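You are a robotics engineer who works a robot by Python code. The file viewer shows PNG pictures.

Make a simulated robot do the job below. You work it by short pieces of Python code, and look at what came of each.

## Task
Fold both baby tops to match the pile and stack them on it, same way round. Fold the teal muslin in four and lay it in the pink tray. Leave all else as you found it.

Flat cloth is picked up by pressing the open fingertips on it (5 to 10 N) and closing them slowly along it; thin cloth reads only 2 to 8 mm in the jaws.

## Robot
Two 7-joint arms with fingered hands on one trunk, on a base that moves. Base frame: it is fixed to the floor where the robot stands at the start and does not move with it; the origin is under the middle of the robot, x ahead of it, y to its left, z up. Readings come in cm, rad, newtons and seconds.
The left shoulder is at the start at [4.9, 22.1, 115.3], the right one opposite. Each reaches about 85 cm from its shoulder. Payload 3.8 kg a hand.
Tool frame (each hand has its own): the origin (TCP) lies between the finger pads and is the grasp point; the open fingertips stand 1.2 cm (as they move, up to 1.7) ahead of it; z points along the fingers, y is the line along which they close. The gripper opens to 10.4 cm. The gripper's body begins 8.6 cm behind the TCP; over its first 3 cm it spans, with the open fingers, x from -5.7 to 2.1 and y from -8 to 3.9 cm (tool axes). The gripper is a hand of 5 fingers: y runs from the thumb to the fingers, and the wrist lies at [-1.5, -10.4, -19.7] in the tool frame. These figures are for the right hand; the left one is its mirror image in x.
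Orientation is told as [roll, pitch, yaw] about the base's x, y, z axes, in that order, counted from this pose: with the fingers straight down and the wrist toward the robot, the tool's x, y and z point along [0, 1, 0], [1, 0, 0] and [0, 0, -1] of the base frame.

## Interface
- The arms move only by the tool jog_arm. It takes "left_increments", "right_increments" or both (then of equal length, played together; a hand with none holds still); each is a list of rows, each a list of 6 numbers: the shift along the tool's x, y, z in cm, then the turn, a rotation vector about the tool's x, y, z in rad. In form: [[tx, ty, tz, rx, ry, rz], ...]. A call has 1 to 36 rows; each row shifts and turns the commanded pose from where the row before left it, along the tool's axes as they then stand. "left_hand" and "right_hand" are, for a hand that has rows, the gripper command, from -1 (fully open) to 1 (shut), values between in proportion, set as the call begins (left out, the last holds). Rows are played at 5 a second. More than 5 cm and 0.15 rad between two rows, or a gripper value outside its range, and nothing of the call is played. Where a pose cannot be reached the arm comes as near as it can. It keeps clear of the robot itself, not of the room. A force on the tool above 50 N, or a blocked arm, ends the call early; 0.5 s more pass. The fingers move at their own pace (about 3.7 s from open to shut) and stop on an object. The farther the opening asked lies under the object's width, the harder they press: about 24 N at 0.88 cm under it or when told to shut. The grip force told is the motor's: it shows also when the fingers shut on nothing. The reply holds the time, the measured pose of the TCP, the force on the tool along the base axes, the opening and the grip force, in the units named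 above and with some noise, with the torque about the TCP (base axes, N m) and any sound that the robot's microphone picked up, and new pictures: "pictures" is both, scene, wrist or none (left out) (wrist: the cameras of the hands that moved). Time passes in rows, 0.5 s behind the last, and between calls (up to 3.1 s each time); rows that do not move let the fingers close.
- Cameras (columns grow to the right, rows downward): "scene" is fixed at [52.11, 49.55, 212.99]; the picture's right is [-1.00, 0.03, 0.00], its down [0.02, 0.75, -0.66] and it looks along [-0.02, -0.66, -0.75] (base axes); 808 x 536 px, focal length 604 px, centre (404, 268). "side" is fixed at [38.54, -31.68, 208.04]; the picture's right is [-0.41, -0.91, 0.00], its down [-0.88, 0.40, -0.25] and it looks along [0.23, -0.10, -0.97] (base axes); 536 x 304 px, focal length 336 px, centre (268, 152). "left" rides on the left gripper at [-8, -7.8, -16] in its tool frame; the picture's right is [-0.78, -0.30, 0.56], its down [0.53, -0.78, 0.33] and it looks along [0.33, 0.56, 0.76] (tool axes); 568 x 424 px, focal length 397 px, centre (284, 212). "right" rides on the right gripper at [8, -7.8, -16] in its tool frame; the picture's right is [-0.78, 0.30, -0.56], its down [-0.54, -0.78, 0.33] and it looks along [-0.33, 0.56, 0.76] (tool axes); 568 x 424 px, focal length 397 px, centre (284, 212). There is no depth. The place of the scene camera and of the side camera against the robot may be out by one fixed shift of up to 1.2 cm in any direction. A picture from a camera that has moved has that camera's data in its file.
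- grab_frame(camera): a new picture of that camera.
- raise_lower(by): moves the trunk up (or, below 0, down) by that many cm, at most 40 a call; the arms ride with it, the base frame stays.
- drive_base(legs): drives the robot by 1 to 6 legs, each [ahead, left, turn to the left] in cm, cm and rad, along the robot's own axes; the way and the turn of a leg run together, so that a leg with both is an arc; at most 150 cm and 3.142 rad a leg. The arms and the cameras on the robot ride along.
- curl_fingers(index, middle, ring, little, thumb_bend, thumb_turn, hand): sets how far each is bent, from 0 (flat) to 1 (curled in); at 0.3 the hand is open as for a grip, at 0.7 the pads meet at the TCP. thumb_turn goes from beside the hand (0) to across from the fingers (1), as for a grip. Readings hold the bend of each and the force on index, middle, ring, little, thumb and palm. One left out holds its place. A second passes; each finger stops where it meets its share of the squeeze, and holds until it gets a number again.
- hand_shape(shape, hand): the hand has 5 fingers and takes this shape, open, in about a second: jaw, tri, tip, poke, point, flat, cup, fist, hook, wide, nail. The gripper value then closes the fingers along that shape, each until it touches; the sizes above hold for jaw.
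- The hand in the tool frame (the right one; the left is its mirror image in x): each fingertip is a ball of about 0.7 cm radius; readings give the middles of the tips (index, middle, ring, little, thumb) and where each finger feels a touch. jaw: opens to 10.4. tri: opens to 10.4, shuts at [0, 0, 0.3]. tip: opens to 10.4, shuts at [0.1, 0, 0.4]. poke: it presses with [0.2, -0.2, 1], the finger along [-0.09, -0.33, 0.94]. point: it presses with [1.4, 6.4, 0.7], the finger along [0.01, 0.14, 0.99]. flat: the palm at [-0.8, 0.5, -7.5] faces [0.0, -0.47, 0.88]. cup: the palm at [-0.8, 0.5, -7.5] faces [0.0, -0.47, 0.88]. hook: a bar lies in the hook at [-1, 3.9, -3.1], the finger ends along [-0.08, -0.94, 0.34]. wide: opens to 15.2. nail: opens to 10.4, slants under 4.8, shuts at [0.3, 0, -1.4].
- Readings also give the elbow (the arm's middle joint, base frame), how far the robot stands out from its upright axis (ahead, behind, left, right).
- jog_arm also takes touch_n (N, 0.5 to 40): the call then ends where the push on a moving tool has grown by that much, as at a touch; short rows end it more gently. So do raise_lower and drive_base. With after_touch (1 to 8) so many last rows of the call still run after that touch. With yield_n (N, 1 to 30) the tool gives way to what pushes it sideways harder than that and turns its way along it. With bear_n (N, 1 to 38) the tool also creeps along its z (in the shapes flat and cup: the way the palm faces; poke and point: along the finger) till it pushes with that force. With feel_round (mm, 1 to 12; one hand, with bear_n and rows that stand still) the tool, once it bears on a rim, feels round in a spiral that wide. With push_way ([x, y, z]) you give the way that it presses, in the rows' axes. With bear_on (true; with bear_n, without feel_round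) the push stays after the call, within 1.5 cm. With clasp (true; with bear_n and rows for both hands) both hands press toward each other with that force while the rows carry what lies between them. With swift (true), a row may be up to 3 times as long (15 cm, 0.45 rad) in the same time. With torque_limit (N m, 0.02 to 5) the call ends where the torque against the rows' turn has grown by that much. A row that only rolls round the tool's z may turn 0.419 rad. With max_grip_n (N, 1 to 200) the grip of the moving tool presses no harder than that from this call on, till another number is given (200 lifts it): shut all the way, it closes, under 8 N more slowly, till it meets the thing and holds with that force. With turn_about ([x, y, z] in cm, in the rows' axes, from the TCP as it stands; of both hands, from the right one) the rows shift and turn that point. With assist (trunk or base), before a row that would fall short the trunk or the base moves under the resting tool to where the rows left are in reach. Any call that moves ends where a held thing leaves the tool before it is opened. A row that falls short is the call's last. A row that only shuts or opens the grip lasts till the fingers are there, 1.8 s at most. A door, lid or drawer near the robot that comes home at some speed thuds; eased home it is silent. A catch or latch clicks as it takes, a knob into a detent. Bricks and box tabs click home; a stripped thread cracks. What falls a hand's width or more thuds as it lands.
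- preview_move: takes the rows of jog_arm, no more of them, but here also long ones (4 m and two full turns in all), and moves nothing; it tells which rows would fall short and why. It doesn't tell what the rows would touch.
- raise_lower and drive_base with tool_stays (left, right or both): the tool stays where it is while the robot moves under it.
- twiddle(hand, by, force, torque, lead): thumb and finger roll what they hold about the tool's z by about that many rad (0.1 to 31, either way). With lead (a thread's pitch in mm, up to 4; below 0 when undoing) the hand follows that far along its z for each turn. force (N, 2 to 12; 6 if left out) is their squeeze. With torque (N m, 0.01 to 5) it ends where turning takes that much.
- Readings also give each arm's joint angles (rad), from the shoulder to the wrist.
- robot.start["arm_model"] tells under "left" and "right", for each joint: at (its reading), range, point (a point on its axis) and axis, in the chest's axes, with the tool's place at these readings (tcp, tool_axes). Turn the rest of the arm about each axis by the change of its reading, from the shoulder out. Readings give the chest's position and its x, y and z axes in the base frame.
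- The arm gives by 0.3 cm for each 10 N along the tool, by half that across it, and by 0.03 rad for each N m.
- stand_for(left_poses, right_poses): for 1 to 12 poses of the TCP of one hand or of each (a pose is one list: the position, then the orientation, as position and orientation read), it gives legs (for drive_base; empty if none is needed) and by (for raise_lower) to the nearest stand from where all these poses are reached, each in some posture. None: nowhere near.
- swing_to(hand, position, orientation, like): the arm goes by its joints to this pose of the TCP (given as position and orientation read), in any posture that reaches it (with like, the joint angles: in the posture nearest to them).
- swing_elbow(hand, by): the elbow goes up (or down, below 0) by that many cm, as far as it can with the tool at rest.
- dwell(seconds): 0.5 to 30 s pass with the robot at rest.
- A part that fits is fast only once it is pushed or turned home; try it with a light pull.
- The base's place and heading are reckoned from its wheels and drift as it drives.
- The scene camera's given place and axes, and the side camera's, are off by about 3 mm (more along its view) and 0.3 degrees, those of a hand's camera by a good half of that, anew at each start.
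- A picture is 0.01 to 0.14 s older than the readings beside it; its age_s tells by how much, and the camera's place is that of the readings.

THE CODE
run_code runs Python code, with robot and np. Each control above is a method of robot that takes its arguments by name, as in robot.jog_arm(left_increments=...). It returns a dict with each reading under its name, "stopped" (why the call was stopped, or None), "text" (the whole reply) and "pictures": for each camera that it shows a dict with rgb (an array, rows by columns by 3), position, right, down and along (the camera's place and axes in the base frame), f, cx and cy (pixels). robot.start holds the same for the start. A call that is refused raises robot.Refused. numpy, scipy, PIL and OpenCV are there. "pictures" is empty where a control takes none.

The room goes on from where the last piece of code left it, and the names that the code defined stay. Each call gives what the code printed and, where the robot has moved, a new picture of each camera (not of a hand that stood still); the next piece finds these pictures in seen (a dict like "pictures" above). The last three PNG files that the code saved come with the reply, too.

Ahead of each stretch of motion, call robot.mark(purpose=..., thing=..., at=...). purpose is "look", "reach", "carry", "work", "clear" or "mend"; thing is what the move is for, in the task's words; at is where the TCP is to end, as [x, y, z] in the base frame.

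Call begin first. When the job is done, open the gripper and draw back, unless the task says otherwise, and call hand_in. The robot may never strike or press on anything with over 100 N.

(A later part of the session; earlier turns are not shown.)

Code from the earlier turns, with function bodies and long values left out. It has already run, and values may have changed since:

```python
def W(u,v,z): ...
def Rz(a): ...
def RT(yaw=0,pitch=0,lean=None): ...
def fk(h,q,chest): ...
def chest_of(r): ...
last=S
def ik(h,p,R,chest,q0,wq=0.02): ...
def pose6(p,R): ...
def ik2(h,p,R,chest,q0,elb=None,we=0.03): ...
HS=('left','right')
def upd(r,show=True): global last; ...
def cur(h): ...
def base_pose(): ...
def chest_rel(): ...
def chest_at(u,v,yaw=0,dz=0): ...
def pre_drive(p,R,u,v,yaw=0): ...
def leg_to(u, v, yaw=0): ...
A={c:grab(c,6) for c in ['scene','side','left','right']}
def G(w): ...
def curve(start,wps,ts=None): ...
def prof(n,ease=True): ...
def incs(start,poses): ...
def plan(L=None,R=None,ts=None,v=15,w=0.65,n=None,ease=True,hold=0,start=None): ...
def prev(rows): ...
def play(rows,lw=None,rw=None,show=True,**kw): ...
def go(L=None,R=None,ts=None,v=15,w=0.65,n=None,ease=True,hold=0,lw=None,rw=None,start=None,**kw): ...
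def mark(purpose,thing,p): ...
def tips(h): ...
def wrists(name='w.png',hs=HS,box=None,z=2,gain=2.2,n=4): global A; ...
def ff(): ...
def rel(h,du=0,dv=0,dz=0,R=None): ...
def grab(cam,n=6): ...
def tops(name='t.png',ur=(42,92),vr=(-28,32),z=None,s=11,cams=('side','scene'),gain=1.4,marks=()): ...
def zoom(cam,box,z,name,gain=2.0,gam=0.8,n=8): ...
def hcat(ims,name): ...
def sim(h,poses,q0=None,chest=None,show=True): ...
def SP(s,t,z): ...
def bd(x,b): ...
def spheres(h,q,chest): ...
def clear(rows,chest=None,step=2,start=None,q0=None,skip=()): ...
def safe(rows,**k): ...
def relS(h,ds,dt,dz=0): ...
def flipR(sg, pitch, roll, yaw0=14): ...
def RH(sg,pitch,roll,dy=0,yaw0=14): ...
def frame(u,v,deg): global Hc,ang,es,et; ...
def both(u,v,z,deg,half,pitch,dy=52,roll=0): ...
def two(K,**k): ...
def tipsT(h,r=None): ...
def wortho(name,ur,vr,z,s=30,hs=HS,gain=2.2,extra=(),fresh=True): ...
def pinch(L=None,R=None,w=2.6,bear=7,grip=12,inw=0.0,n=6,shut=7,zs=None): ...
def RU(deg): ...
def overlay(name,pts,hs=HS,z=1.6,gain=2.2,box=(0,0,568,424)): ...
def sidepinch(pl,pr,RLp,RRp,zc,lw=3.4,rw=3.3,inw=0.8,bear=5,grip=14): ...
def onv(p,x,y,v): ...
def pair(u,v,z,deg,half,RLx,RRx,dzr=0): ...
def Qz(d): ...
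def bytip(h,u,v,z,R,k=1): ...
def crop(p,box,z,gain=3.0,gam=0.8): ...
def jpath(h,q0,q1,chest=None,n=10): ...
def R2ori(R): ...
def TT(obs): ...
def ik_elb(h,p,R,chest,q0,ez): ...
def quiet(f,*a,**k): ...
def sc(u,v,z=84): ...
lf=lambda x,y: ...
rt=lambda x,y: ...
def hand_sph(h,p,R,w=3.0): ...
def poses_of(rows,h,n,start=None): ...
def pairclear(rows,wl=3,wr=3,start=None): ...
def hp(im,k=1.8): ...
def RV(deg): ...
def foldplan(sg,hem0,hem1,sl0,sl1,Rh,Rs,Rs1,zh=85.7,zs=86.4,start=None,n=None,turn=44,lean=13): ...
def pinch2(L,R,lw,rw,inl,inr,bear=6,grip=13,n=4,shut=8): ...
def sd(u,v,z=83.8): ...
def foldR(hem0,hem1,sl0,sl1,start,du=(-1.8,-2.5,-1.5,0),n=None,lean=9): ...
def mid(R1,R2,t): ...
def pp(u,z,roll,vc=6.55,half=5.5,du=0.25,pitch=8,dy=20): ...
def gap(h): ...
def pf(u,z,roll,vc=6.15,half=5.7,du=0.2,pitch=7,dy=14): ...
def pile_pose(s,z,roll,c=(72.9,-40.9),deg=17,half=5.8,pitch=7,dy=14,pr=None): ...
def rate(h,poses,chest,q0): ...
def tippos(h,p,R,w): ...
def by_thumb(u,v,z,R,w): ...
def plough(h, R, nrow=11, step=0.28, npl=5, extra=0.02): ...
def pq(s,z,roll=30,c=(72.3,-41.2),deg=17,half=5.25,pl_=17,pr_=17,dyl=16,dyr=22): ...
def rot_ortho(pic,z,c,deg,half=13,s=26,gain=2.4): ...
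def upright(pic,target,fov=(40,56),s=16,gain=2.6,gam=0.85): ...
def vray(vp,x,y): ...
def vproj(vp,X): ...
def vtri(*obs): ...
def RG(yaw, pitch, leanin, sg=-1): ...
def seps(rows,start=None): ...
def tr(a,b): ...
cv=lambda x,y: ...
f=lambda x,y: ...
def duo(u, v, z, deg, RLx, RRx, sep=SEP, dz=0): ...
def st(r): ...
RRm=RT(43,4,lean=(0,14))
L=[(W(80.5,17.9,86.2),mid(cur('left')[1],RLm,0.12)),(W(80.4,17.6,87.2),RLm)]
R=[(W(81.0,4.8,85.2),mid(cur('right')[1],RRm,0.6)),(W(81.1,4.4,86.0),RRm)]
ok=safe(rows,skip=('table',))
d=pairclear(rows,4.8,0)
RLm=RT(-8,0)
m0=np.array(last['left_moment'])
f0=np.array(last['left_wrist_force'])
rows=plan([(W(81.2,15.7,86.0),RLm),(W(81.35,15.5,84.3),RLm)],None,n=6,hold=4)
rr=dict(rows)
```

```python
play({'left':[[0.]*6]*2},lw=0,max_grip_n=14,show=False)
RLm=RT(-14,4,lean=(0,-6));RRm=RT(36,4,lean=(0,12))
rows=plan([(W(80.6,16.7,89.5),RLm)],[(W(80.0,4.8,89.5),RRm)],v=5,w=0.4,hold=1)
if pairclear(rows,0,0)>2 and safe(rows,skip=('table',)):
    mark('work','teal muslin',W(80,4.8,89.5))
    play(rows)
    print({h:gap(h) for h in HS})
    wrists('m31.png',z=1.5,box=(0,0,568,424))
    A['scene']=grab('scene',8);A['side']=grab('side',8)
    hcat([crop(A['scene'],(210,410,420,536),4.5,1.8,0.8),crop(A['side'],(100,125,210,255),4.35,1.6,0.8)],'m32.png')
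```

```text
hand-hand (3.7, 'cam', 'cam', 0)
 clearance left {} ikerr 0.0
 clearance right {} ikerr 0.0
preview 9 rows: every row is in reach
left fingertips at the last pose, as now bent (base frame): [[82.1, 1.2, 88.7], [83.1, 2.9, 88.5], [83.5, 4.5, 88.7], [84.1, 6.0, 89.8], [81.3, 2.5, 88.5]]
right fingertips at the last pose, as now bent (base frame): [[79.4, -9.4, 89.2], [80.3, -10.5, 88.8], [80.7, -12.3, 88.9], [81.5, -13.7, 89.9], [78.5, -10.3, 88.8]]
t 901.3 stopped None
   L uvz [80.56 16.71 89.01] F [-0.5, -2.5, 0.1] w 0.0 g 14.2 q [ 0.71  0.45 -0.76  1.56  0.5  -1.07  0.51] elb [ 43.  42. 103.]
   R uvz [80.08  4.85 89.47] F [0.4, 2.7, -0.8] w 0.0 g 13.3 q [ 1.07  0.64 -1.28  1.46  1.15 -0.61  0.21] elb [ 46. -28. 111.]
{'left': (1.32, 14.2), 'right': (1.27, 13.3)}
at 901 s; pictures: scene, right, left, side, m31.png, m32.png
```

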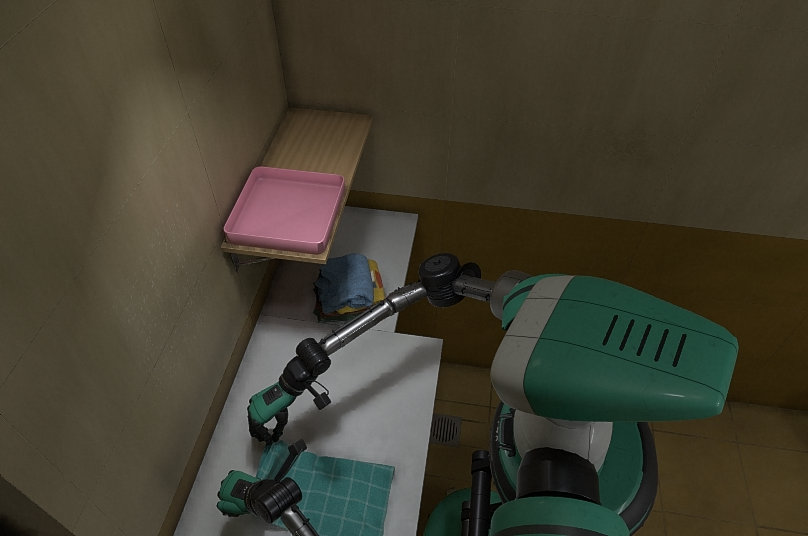

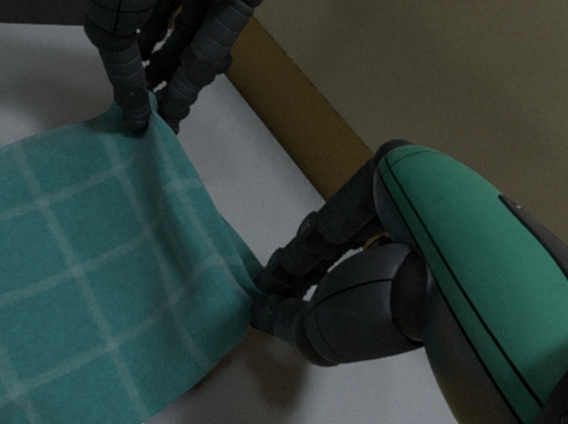

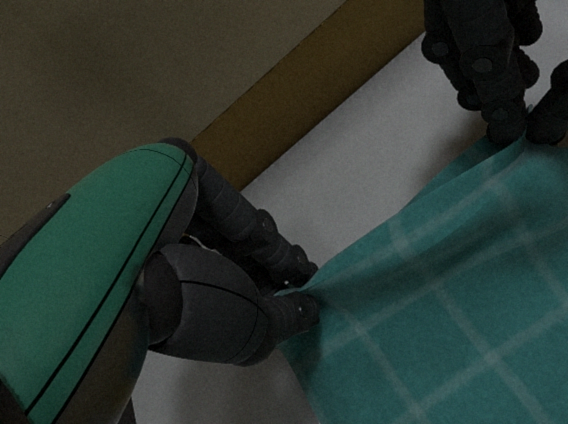

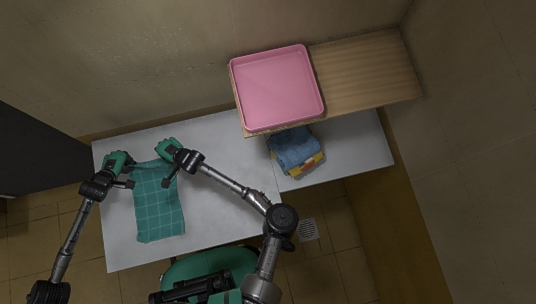

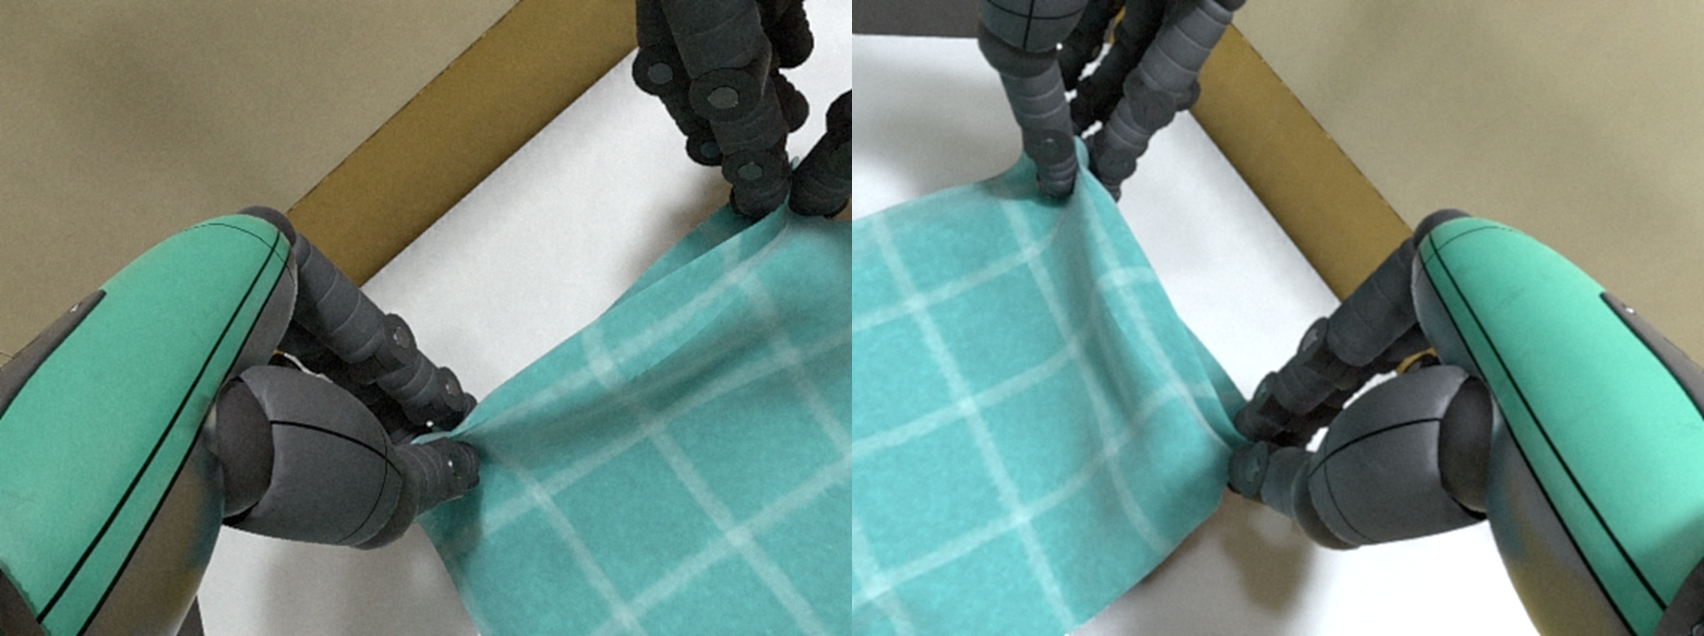

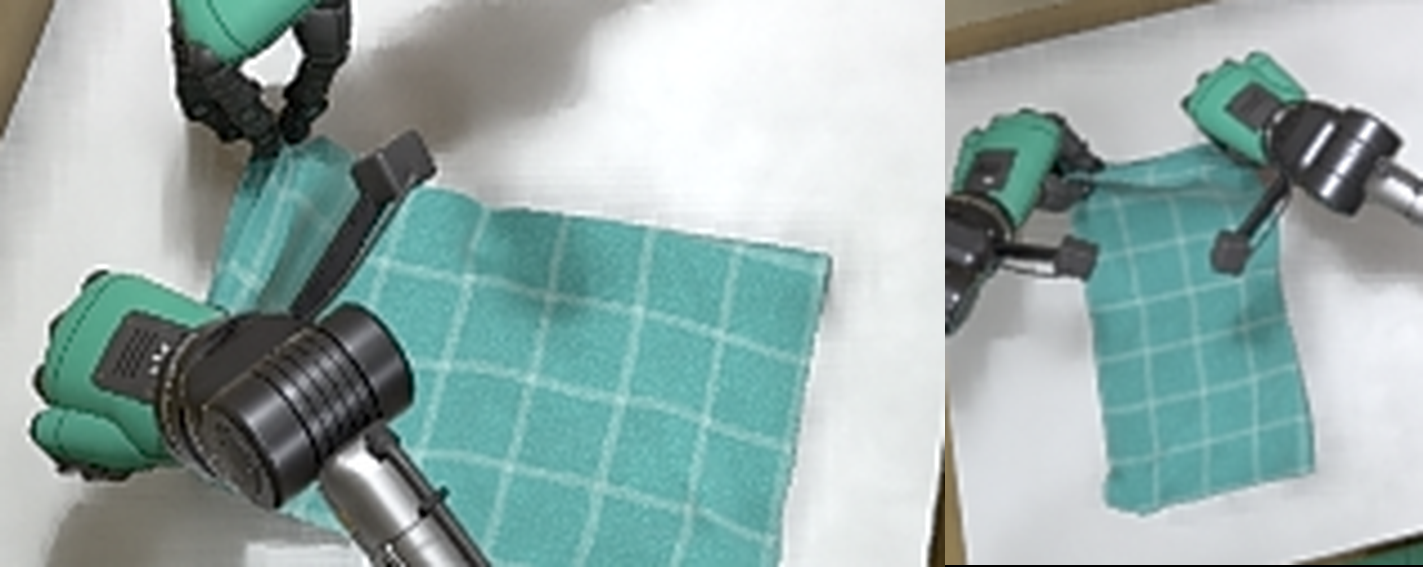

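```python
tops('m33.png',ur=(46,90),vr=(-4,28),z=83.3,s=18)
def FO(b): return RT(-16,4,lean=(b,-6)),RT(34,4,lean=(b,12))
for bmax in (32,24):
    L=[];R=[]
    for (u,z,b,vc) in [(77.3,95,0.15,11.2),(70.5,98,0.45,11.6),(62.5,95.6,0.75,12.0),(57.2,89,1,12.2)]:
        a,c=FO(b*bmax);L.append((W(u+0.1,vc+5.7,z-0.2),a));R.append((W(u-0.1,vc-5.7,z),c))
    rows=plan(L,R,v=9,w=0.4,hold=1)
    print(len(rows['left']),safe(rows,skip=('table',)),pairclear(rows,0,0))
    sim('left',L[-1:]);sim('right',R[-1:])
```

```text
clearance left {} ikerr 0.0
 clearance right {} ikerr 0.0
preview 24 rows: every row is in reach
left fingertips at the last pose, as now bent (base frame): [[59.7, 6.6, 88.5], [60.6, 8.3, 88.7], [60.9, 9.9, 88.9], [60.9, 11.5, 90.0], [59.1, 7.7, 87.8]]
right fingertips at the last pose, as now bent (base frame): [[57.3, -3.6, 88.7], [58.1, -4.8, 88.9], [58.2, -6.6, 89.3], [58.2, -8.0, 90.6], [56.6, -4.5, 87.9]]
 hand-hand (3.2, 'cam', 'cam', 23)
24 True 3.2
[57. 18. 89.] q [-0.07  0.95 -0.95  2.36 -0.9  -0.91  1.41] err 0.0 elb [ 24.  53. 104.] wr [38. 24. 99.]
[57.  6. 89.] q [ 0.03  0.86 -0.99  2.31 -0.78 -0.67  1.16] err 0.0 elb [ 26. -34. 103.] wr [40. -4. 98.]
 clearance left {} ikerr 0.0
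 clearance right {} ikerr 0.0
preview 24 rows: every row is in reach
left fingertips at the last pose, as now bent (base frame): [[59.7, 6.6, 88.5], [60.6, 8.2, 88.6], [60.9, 9.9, 88.8], [61.1, 11.4, 89.9], [59.0, 7.7, 87.9]]
right fingertips at the last pose, as now bent (base frame): [[57.3, -3.6, 88.7], [58.1, -4.8, 88.7], [58.3, -6.7, 89.1], [58.5, -8.0, 90.4], [56.5, -4.5, 88.0]]
 hand-hand (3.5, 'cam', 'cam', 21)
24 True 3.5
[57. 18. 89.] q [-0.03  0.95 -0.9   2.41 -0.6  -0.93  1.25] err 0.0 elb [ 25.  54. 105.] wr [ 40.  24. 101.]
[57.  6. 89.] q [ 0.08  0.87 -0.96  2.35 -0.44 -0.7   0.97] err 0.0 elb [ 27. -34. 103.] wr [ 42.  -5. 101.]
at 901 s; pictures: scene, side, m33.png
```

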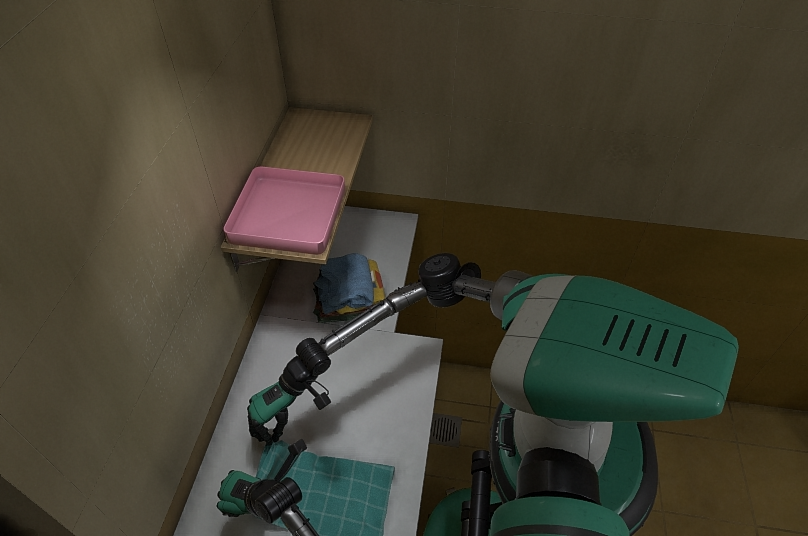

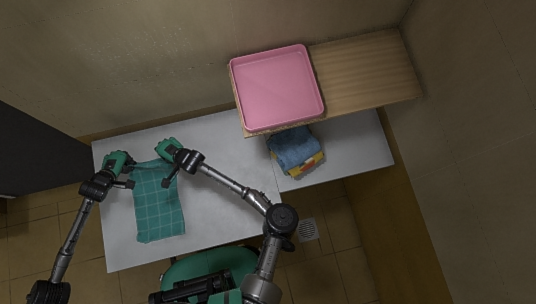

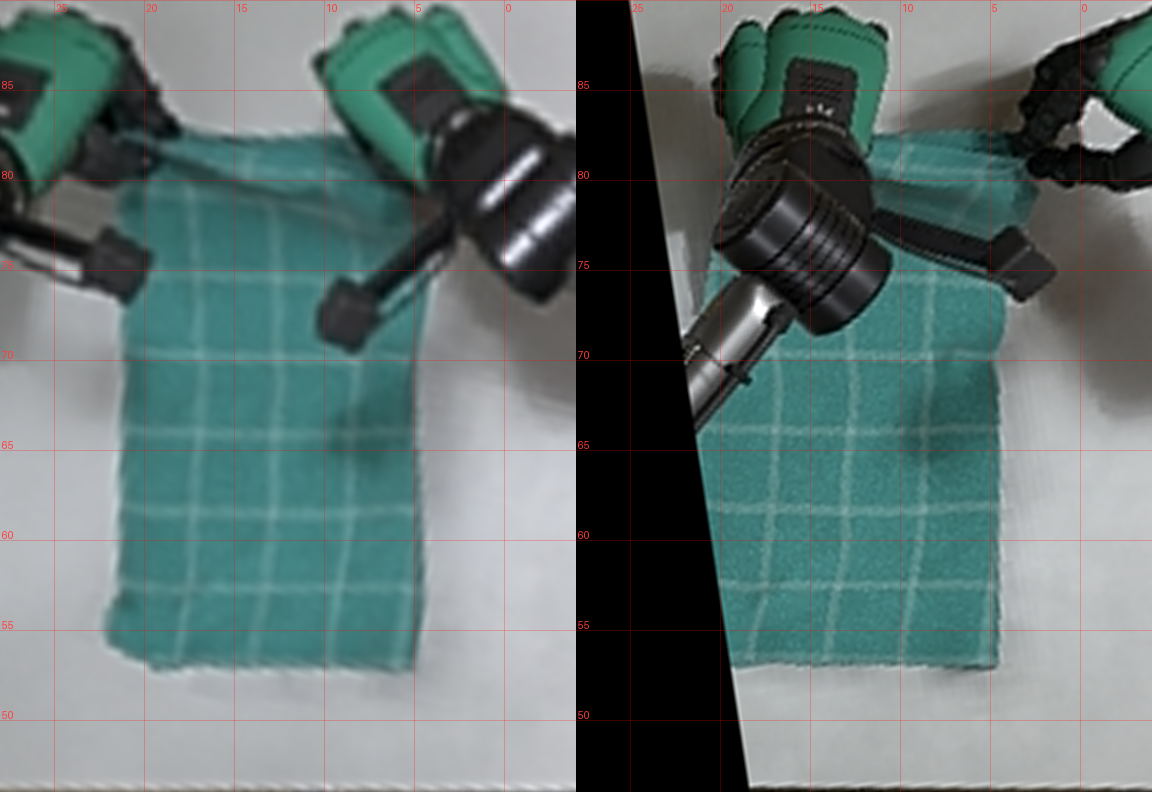

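```python
L=[];R=[]
for (u,z,b,vc) in [(77.3,95,0.15,11.4),(70.3,98.2,0.45,12.0),(62.0,95.8,0.75,12.4),(56.0,88.5,1,12.6)]:
    a,c=FO(b*28);L.append((W(u+0.1,vc+5.7,z-0.2),a));R.append((W(u-0.1,vc-5.7,z),c))
rows=plan(L,R,v=9,w=0.4,hold=1)
if safe(rows,skip=('table',)) and pairclear(rows,0,0)>2:
    mark('work','teal muslin',R[-1][0])
    play(rows)
    print({h:gap(h) for h in HS})
    wrists('m34.png',z=1.5,box=(0,0,568,424))
    tops('m35.png',ur=(44,82),vr=(-4,28),z=83.5,s=18)
    wortho('m36.png',(44,76),(-2,26),83.3,20,HS,2.4)
```

```text
clearance left {} ikerr 0.0
 clearance right {} ikerr 0.0
preview 27 rows: every row is in reach
left fingertips at the last pose, as now bent (base frame): [[58.6, 7.2, 88.0], [59.5, 8.8, 88.1], [59.8, 10.5, 88.4], [59.9, 12.0, 89.5], [58.0, 8.3, 87.4]]
right fingertips at the last pose, as now bent (base frame): [[56.2, -3.0, 88.2], [57.0, -4.2, 88.3], [57.2, -6.0, 88.7], [57.3, -7.4, 90.0], [55.5, -3.9, 87.5]]
 hand-hand (3.3, 'cam', 'cam', 25)
t 907.0 stopped None
   L uvz [56.12 18.36 88.26] F [0.4, -0.3, 0.4] w 0.0 g 14.0 q [-0.27  0.88 -0.74  2.4  -0.8  -0.81  1.26] elb [ 20.  52. 104.]
   R uvz [55.86  6.88 88.51] F [-0.1, 0.1, -0.9] w 0.0 g 13.8 q [ 0.32  0.95 -1.29  2.34 -0.7  -0.81  1.27] elb [ 31. -35. 105.]
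{'left': (1.28, 14.0), 'right': (1.27, 13.8)}
at 907 s; pictures: scene, right, left, side, m34.png, m35.png, m36.png
```

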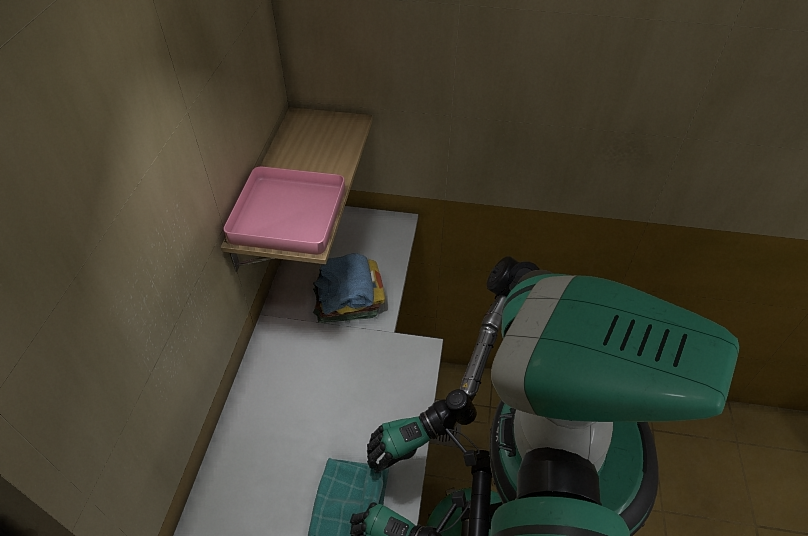

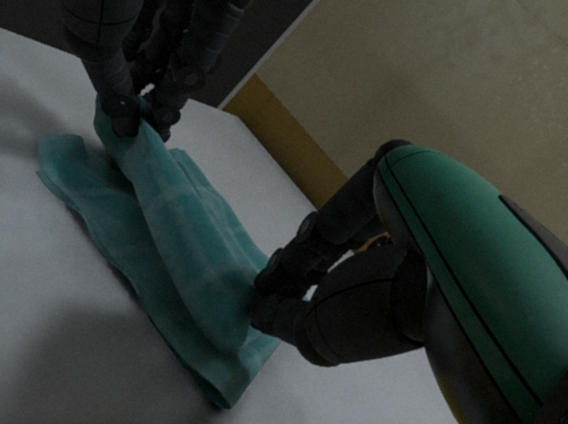

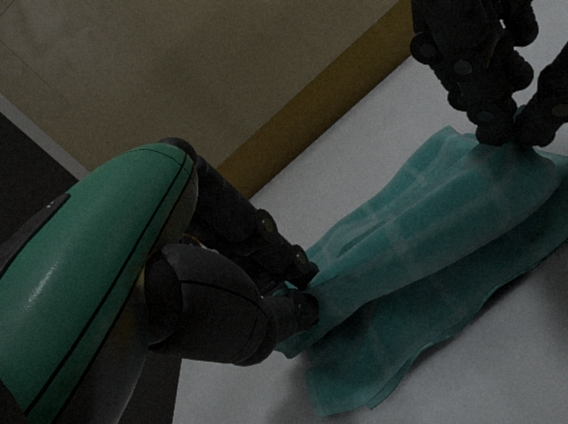

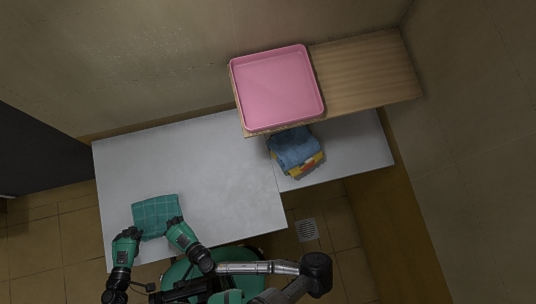

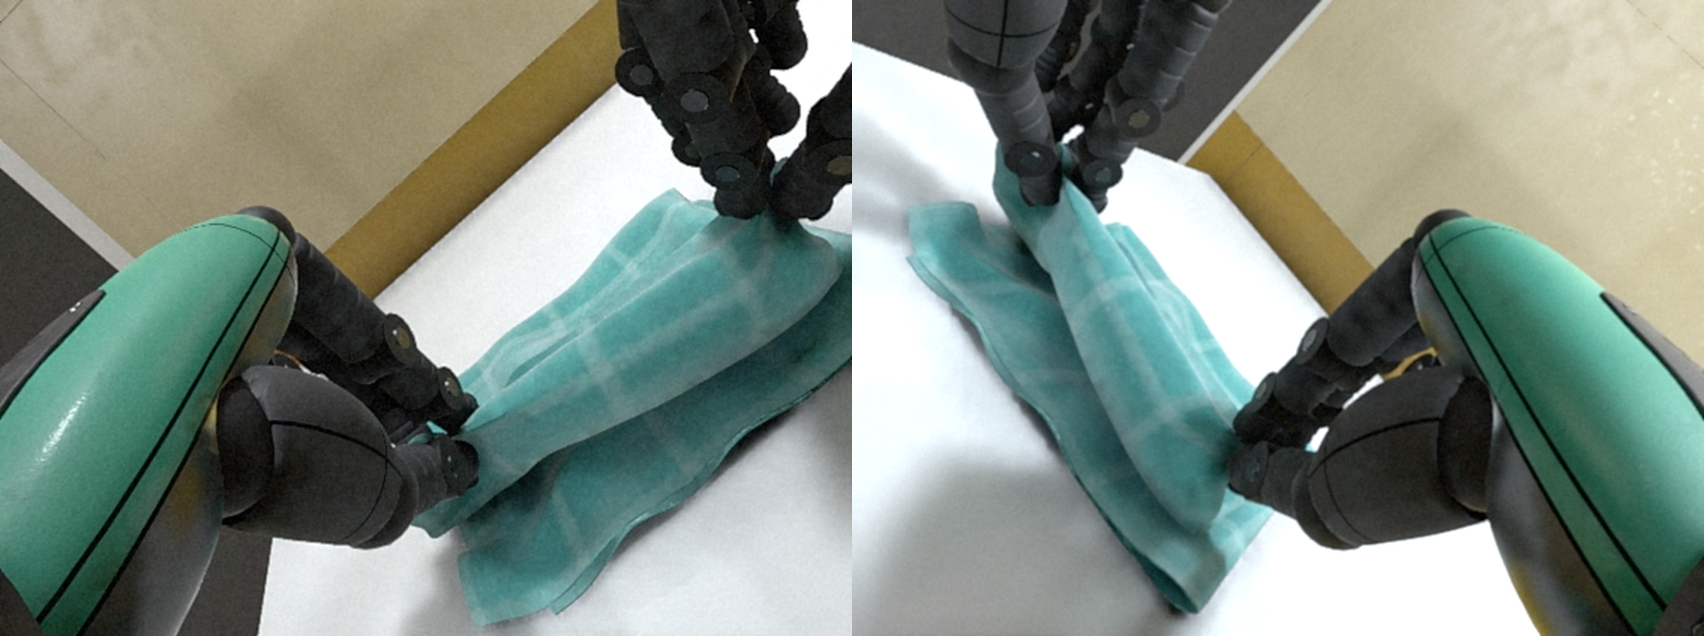

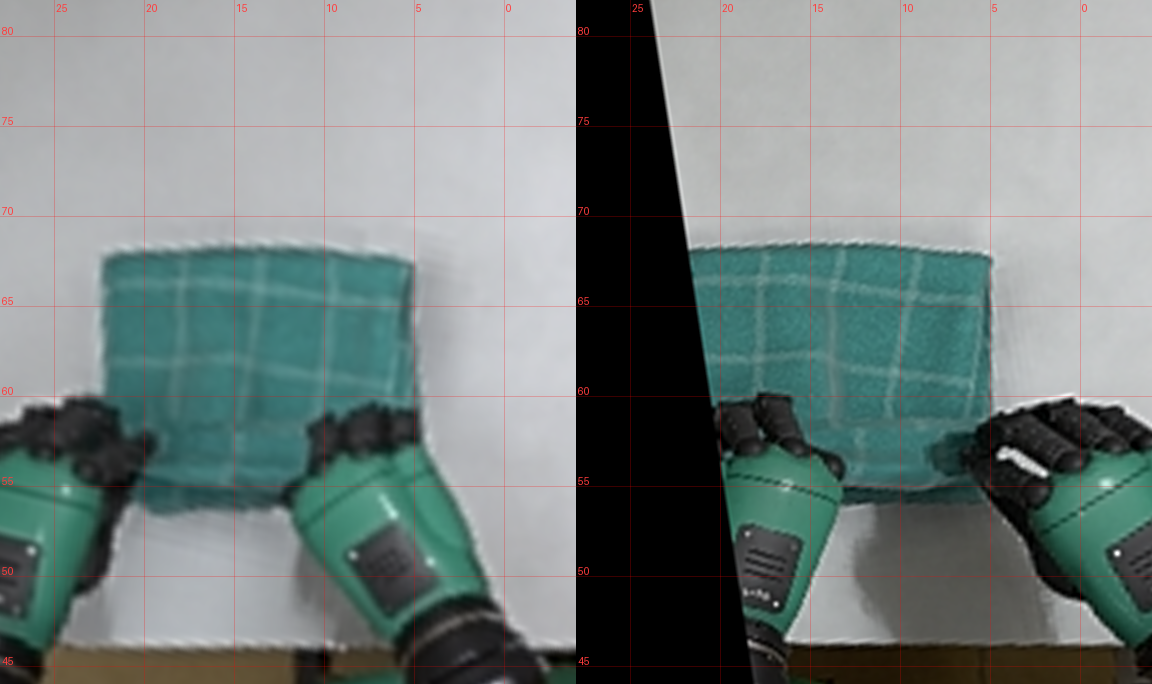

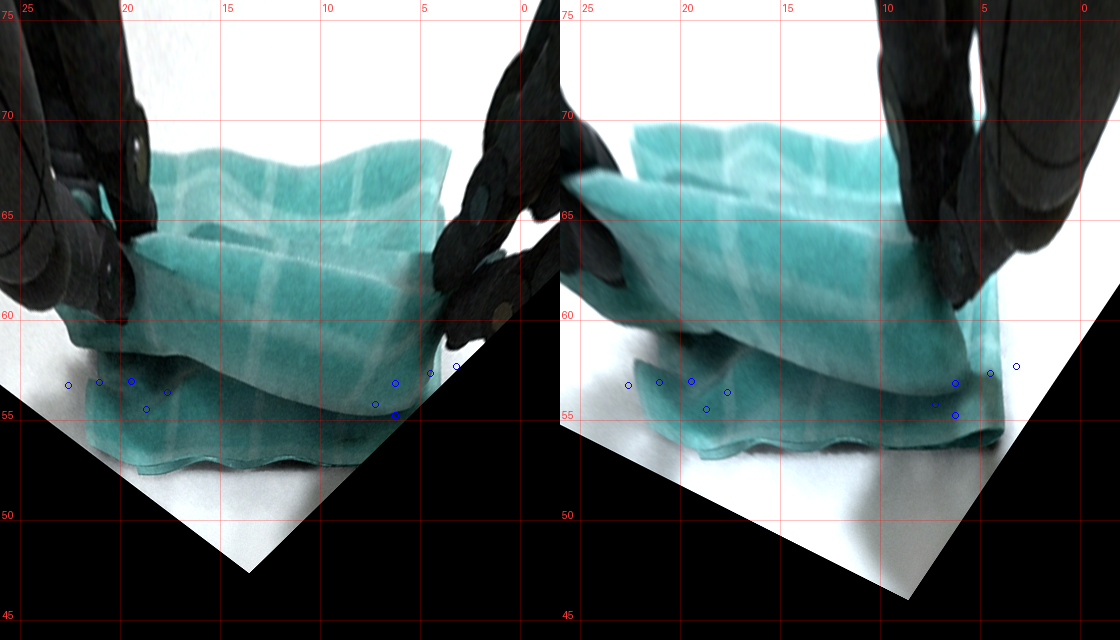

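```python
def PP(u,z,b,vc=12.7,s=11.5):
    a,c=FO(b);return (W(u+0.1,vc+s/2,z-0.1),a),(W(u-0.1,vc-s/2,z),c)
P=[PP(61.5,95,24),PP(69.5,97.6,18),PP(76,94.3,14)]
rows=plan([p[0] for p in P],[p[1] for p in P],v=10,w=0.4,hold=1)
if safe(rows,skip=('table',)) and pairclear(rows,0,0)>2:
    mark('mend','teal muslin',P[-1][1][0])
    play(rows)
    print({h:gap(h) for h in HS})
    wrists('m37.png',z=1.5,box=(0,0,568,424))
    tops('m38.png',ur=(44,82),vr=(-4,28),z=83.3,s=18)
```

```text
clearance left {} ikerr 0.0
 clearance right {} ikerr 0.0
preview 18 rows: every row is in reach
left fingertips at the last pose, as now bent (base frame): [[78.2, 3.7, 94.0], [79.1, 5.3, 94.0], [79.5, 7.0, 94.2], [79.9, 8.5, 95.3], [77.5, 4.9, 93.6]]
right fingertips at the last pose, as now bent (base frame): [[75.8, -6.6, 94.1], [76.6, -7.8, 93.9], [76.9, -9.6, 94.2], [77.3, -11.0, 95.4], [75.0, -7.5, 93.5]]
 hand-hand (3.5, 'cam', 'cam', 0)
t 910.7 stopped None
   L uvz [76.13 18.48 94.23] F [-0.2, -0.8, 0.2] w 0.0 g 13.4 q [ 0.53  0.66 -0.72  1.97  0.29 -0.99  0.67] elb [ 38.  48. 103.]
   R uvz [75.9   6.84 94.33] F [-0.3, 1.0, -0.9] w 0.0 g 14.2 q [ 0.95  0.75 -1.22  1.86  0.49 -0.66  0.74] elb [ 43. -31. 110.]
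{'left': (1.28, 13.4), 'right': (1.27, 14.2)}
at 911 s; pictures: scene, right, left, side, m37.png, m38.png
```

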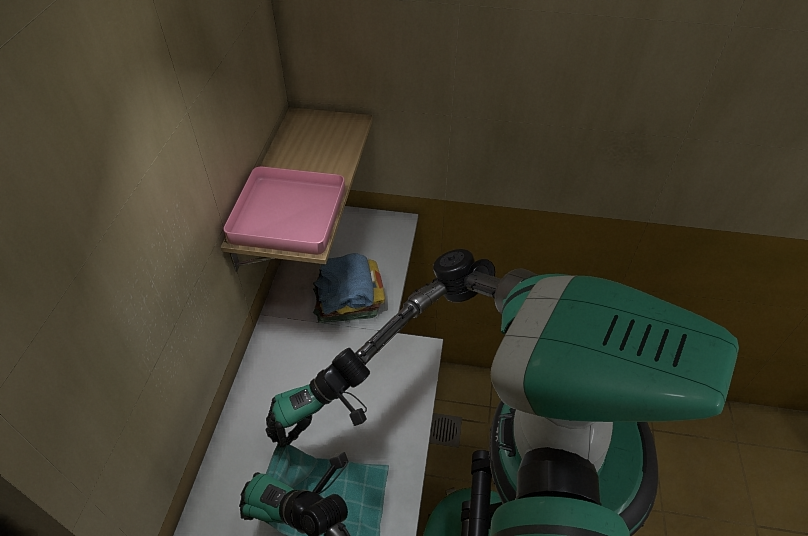

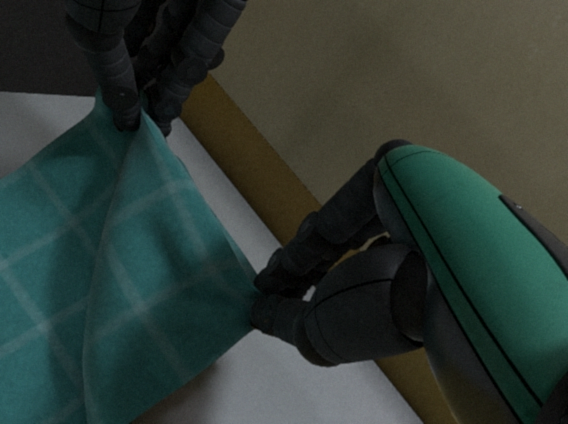

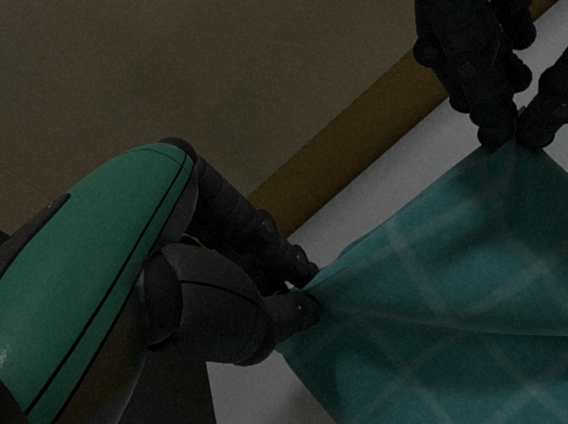

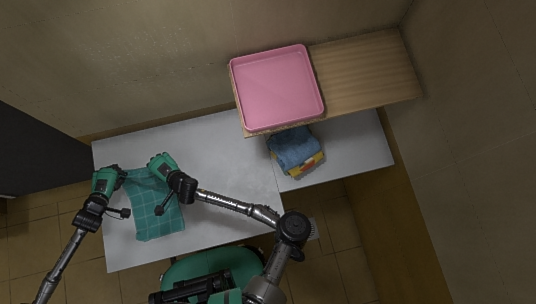

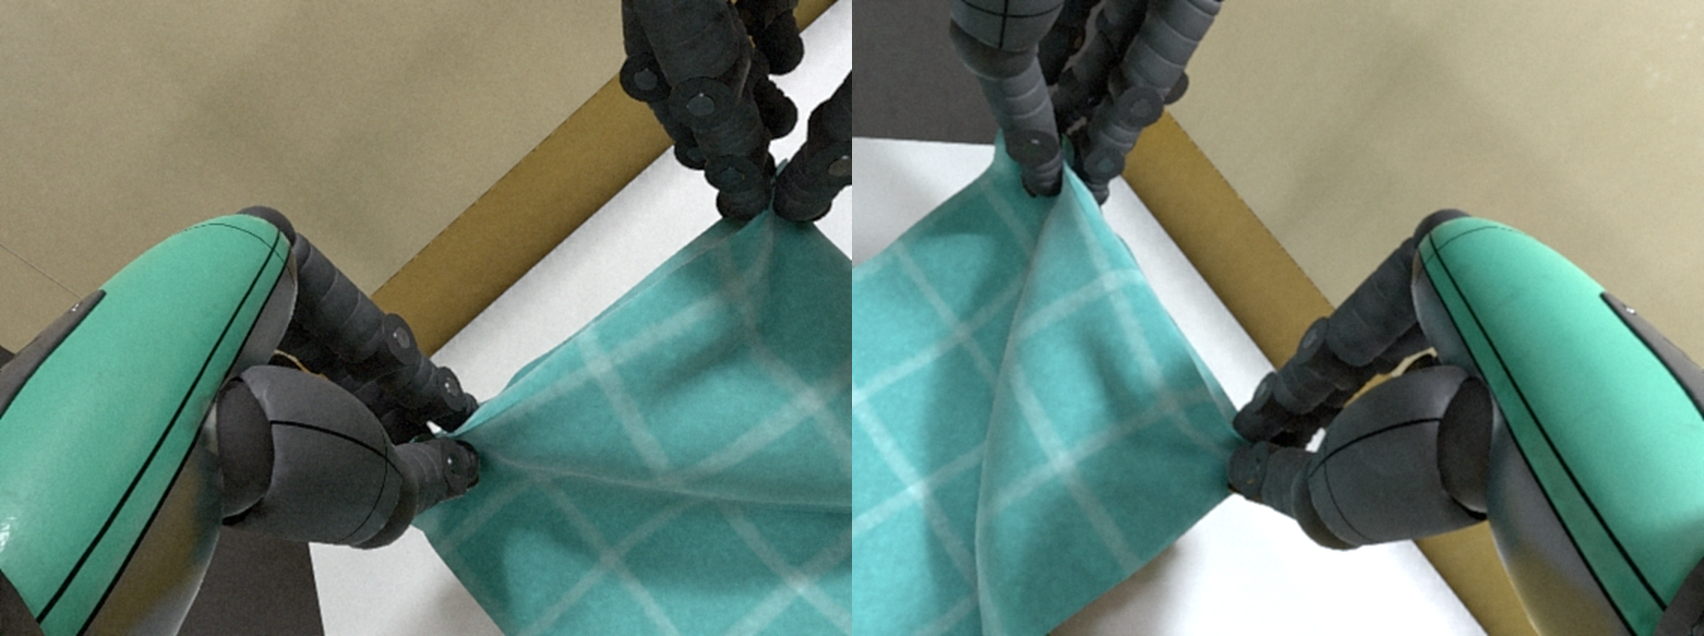

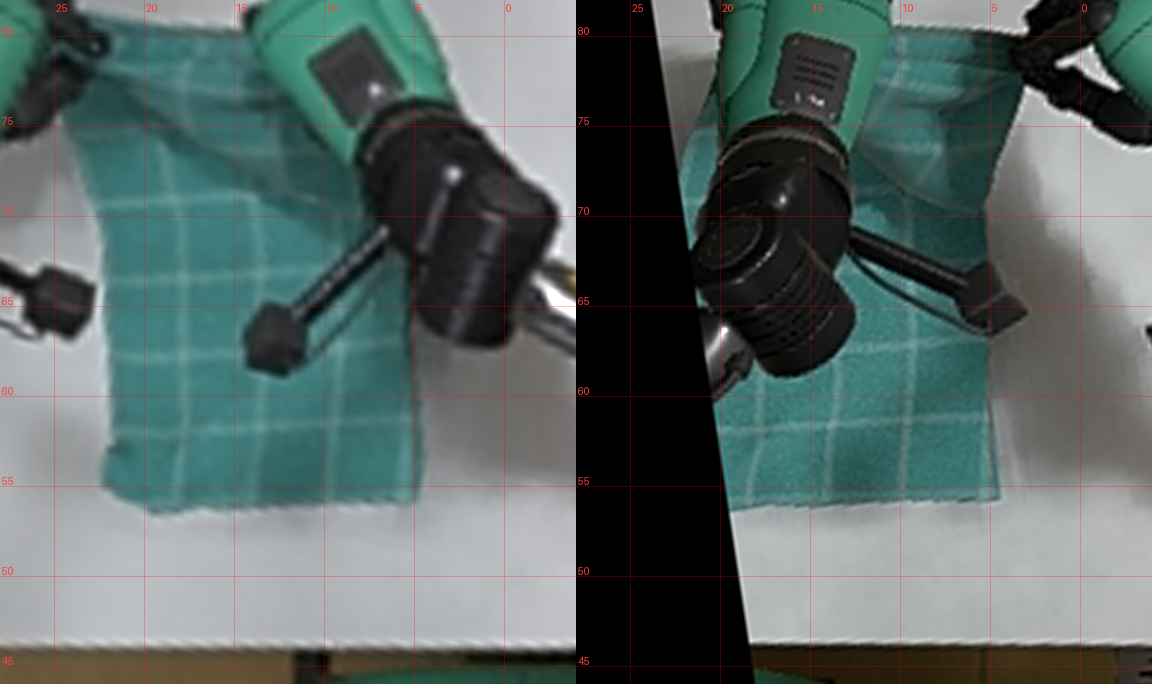

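```python
def PQ(ul,zl,ur,zr,b,vc=12.9,s=11.4):
    a,c=FO(b);return (W(ul,vc+s/2,zl),a),(W(ur,vc-s/2,zr),c)
P=[PQ(74,93.3,74.8,94.7,22),PQ(69.5,94.4,69.9,95.9,28),PQ(63.8,92.8,63.5,94.0,33)]
rows=plan([p[0] for p in P],[p[1] for p in P],v=8,w=0.4,hold=1)
if safe(rows,skip=('table',)) and pairclear(rows,0,0)>2:
    mark('work','teal muslin',P[-1][1][0])
    play(rows)
    print({h:gap(h) for h in HS})
    wrists('m39.png',z=1.5,box=(0,0,568,424))
    tops('m40.png',ur=(44,82),vr=(-4,28),z=83.6,s=18)
```

```text
clearance left {} ikerr 0.0
 clearance right {} ikerr 0.0
preview 17 rows: every row is in reach
left fingertips at the last pose, as now bent (base frame): [[66.2, 6.0, 92.7], [67.1, 7.7, 92.8], [67.3, 9.3, 93.1], [67.3, 10.9, 94.1], [65.7, 7.2, 92.0]]
right fingertips at the last pose, as now bent (base frame): [[63.8, -4.0, 93.8], [64.5, -5.2, 93.9], [64.7, -7.1, 94.4], [64.6, -8.4, 95.7], [63.1, -5.0, 92.9]]
 hand-hand (3.1, 'cam', 'cam', 16)
t 914.6 stopped None
   L uvz [63.67 18.64 92.87] F [0.4, -0.2, 0.3] w 0.0 g 13.9 q [-0.11  0.78 -0.63  2.35 -0.56 -0.77  1.04] elb [ 23.  50. 101.]
   R uvz [63.48  7.17 94.04] F [-0.3, 0.1, -0.9] w 0.0 g 14.2 q [ 0.42  0.88 -1.12  2.3  -0.47 -0.75  1.1 ] elb [ 33. -34. 105.]
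{'left': (1.28, 13.9), 'right': (1.27, 14.2)}
at 915 s; pictures: scene, right, left, side, m39.png, m40.png
```

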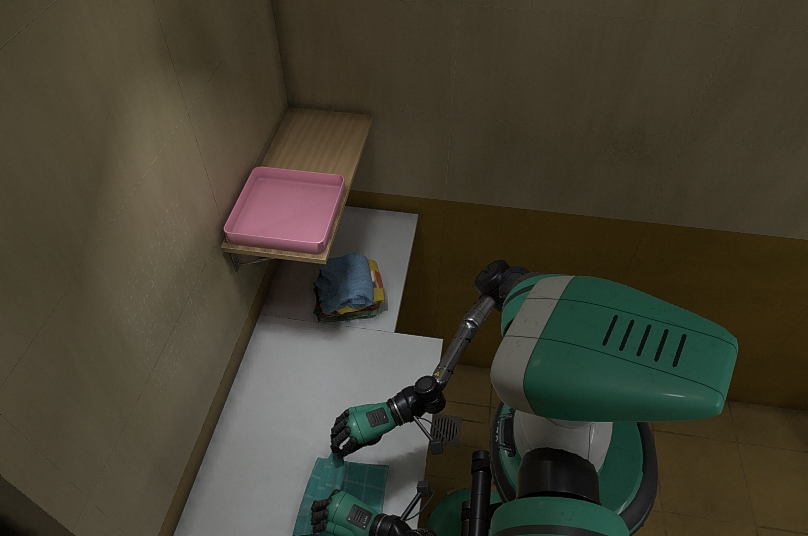

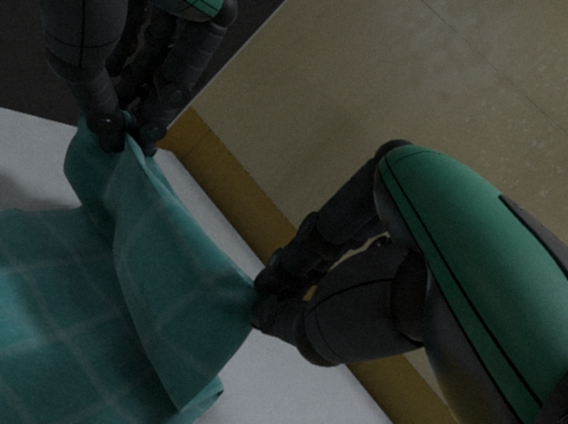

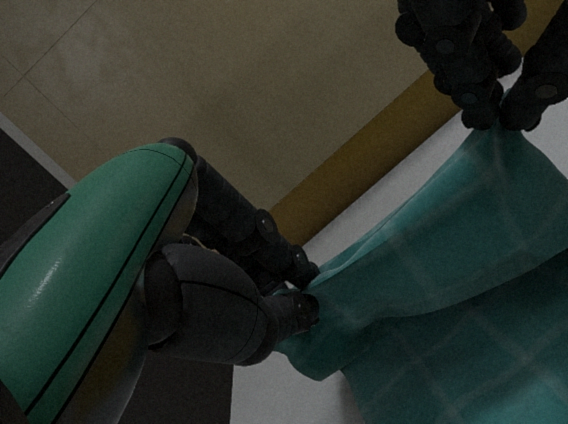

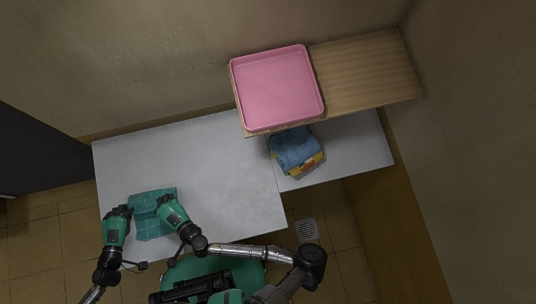

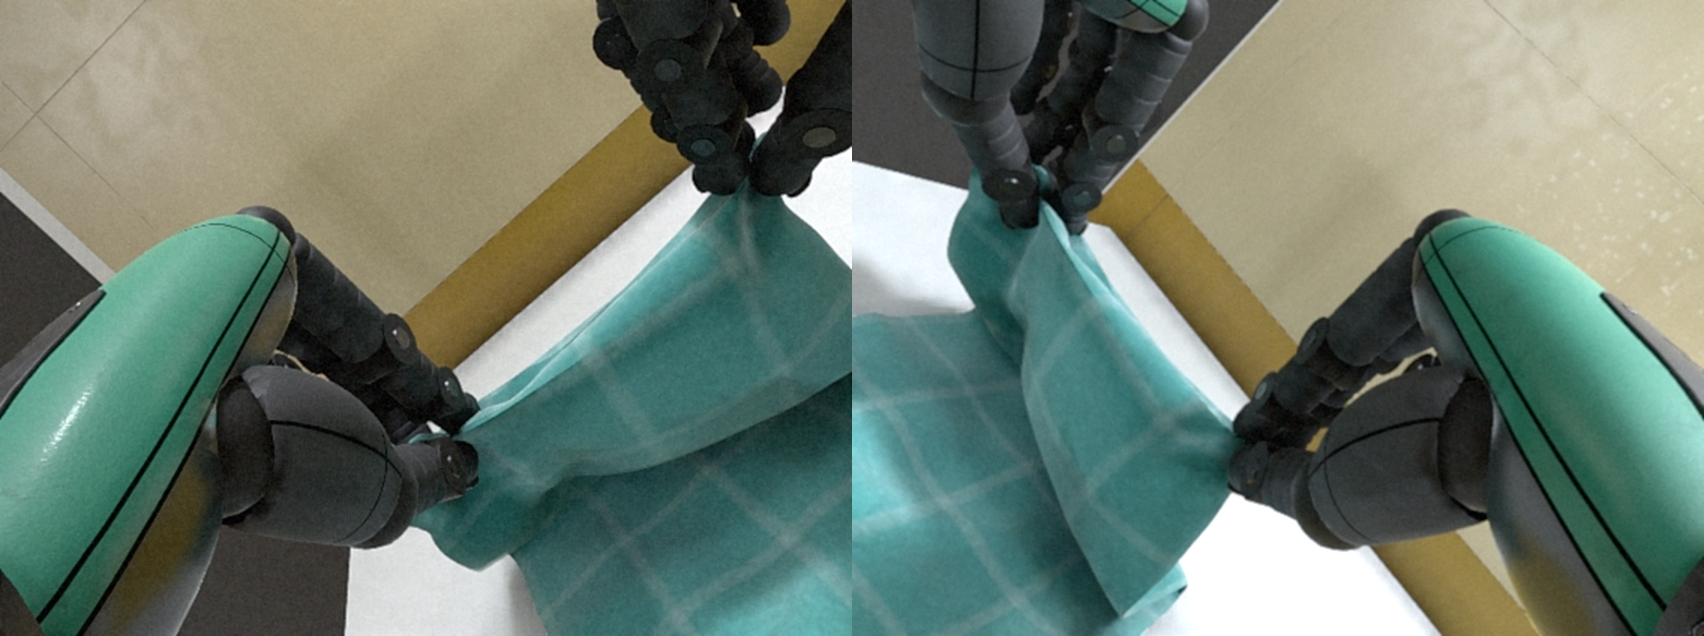

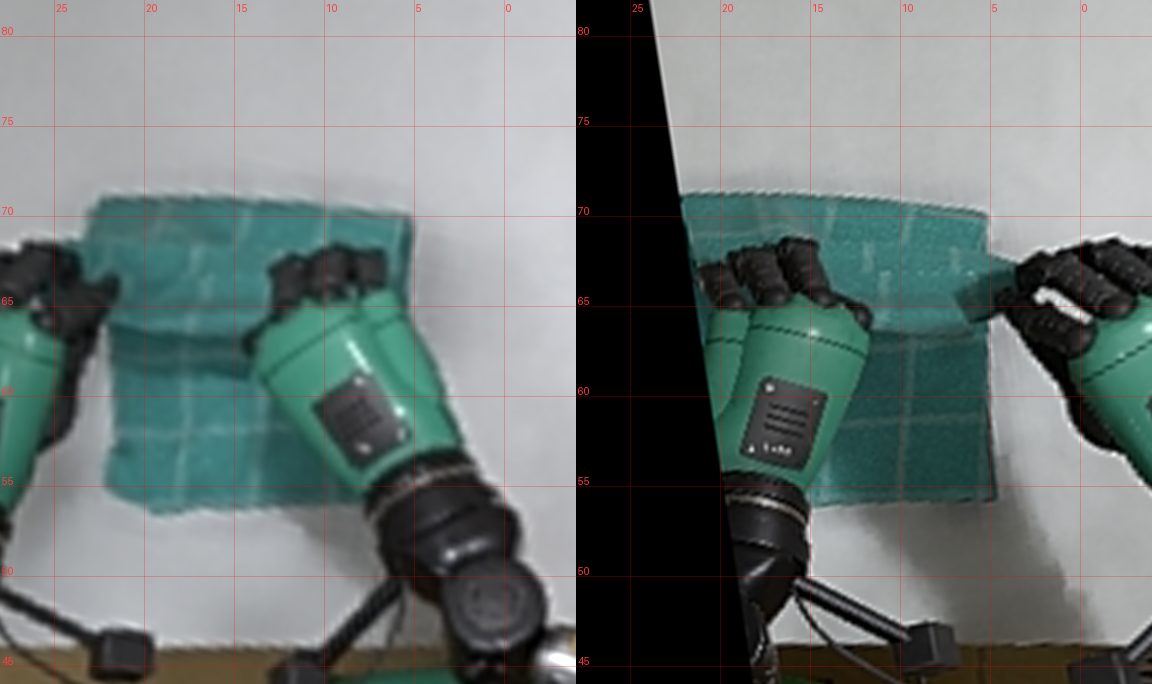

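```python
P=[PQ(59.3,89.8,58.0,90.6,37,12.9,11.4),PQ(55.6,86.2,53.8,86.3,40,12.9,11.3)]
rows=plan([p[0] for p in P],[p[1] for p in P],v=8,w=0.4,hold=1)
if safe(rows,skip=('table',)) and pairclear(rows,0,0)>2:
    mark('work','teal muslin',P[-1][1][0])
    play(rows)
    print({h:gap(h) for h in HS})
    wrists('m41.png',z=1.5,box=(0,0,568,424))
    tops('m42.png',ur=(44,82),vr=(-4,28),z=83.8,s=18)
    wortho('m43.png',(44,76),(-2,26),83.3,20,HS,2.4)
```

```text
clearance left {} ikerr 0.0
 clearance right {} ikerr 0.0
preview 13 rows: every row is in reach
left fingertips at the last pose, as now bent (base frame): [[58.2, 7.3, 86.1], [59.1, 9.0, 86.3], [59.3, 10.7, 86.5], [59.2, 12.3, 87.5], [57.8, 8.5, 85.3]]
right fingertips at the last pose, as now bent (base frame): [[54.3, -2.2, 86.0], [55.1, -3.4, 86.3], [55.1, -5.2, 86.8], [54.9, -6.5, 88.1], [53.8, -3.1, 85.1]]
 hand-hand (3.0, 'cam', 'cam', 9)
t 917.9 stopped None
   L uvz [55.63 18.53 86.27] F [0.4, -0.4, 0.8] w 0.0 g 14.3 q [-0.51  0.68 -0.6   2.24 -1.42 -0.61  1.57] elb [ 14.  48. 102.]
   R uvz [53.85  7.3  86.29] F [-0.4, 0.3, -1.0] w 0.0 g 13.8 q [ 0.04  0.85 -1.21  2.2  -1.28 -0.78  1.48] elb [ 25. -33. 102.]
{'left': (1.28, 14.3), 'right': (1.27, 13.8)}
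at 918 s; pictures: scene, right, left, side, m41.png, m42.png, m43.png
```

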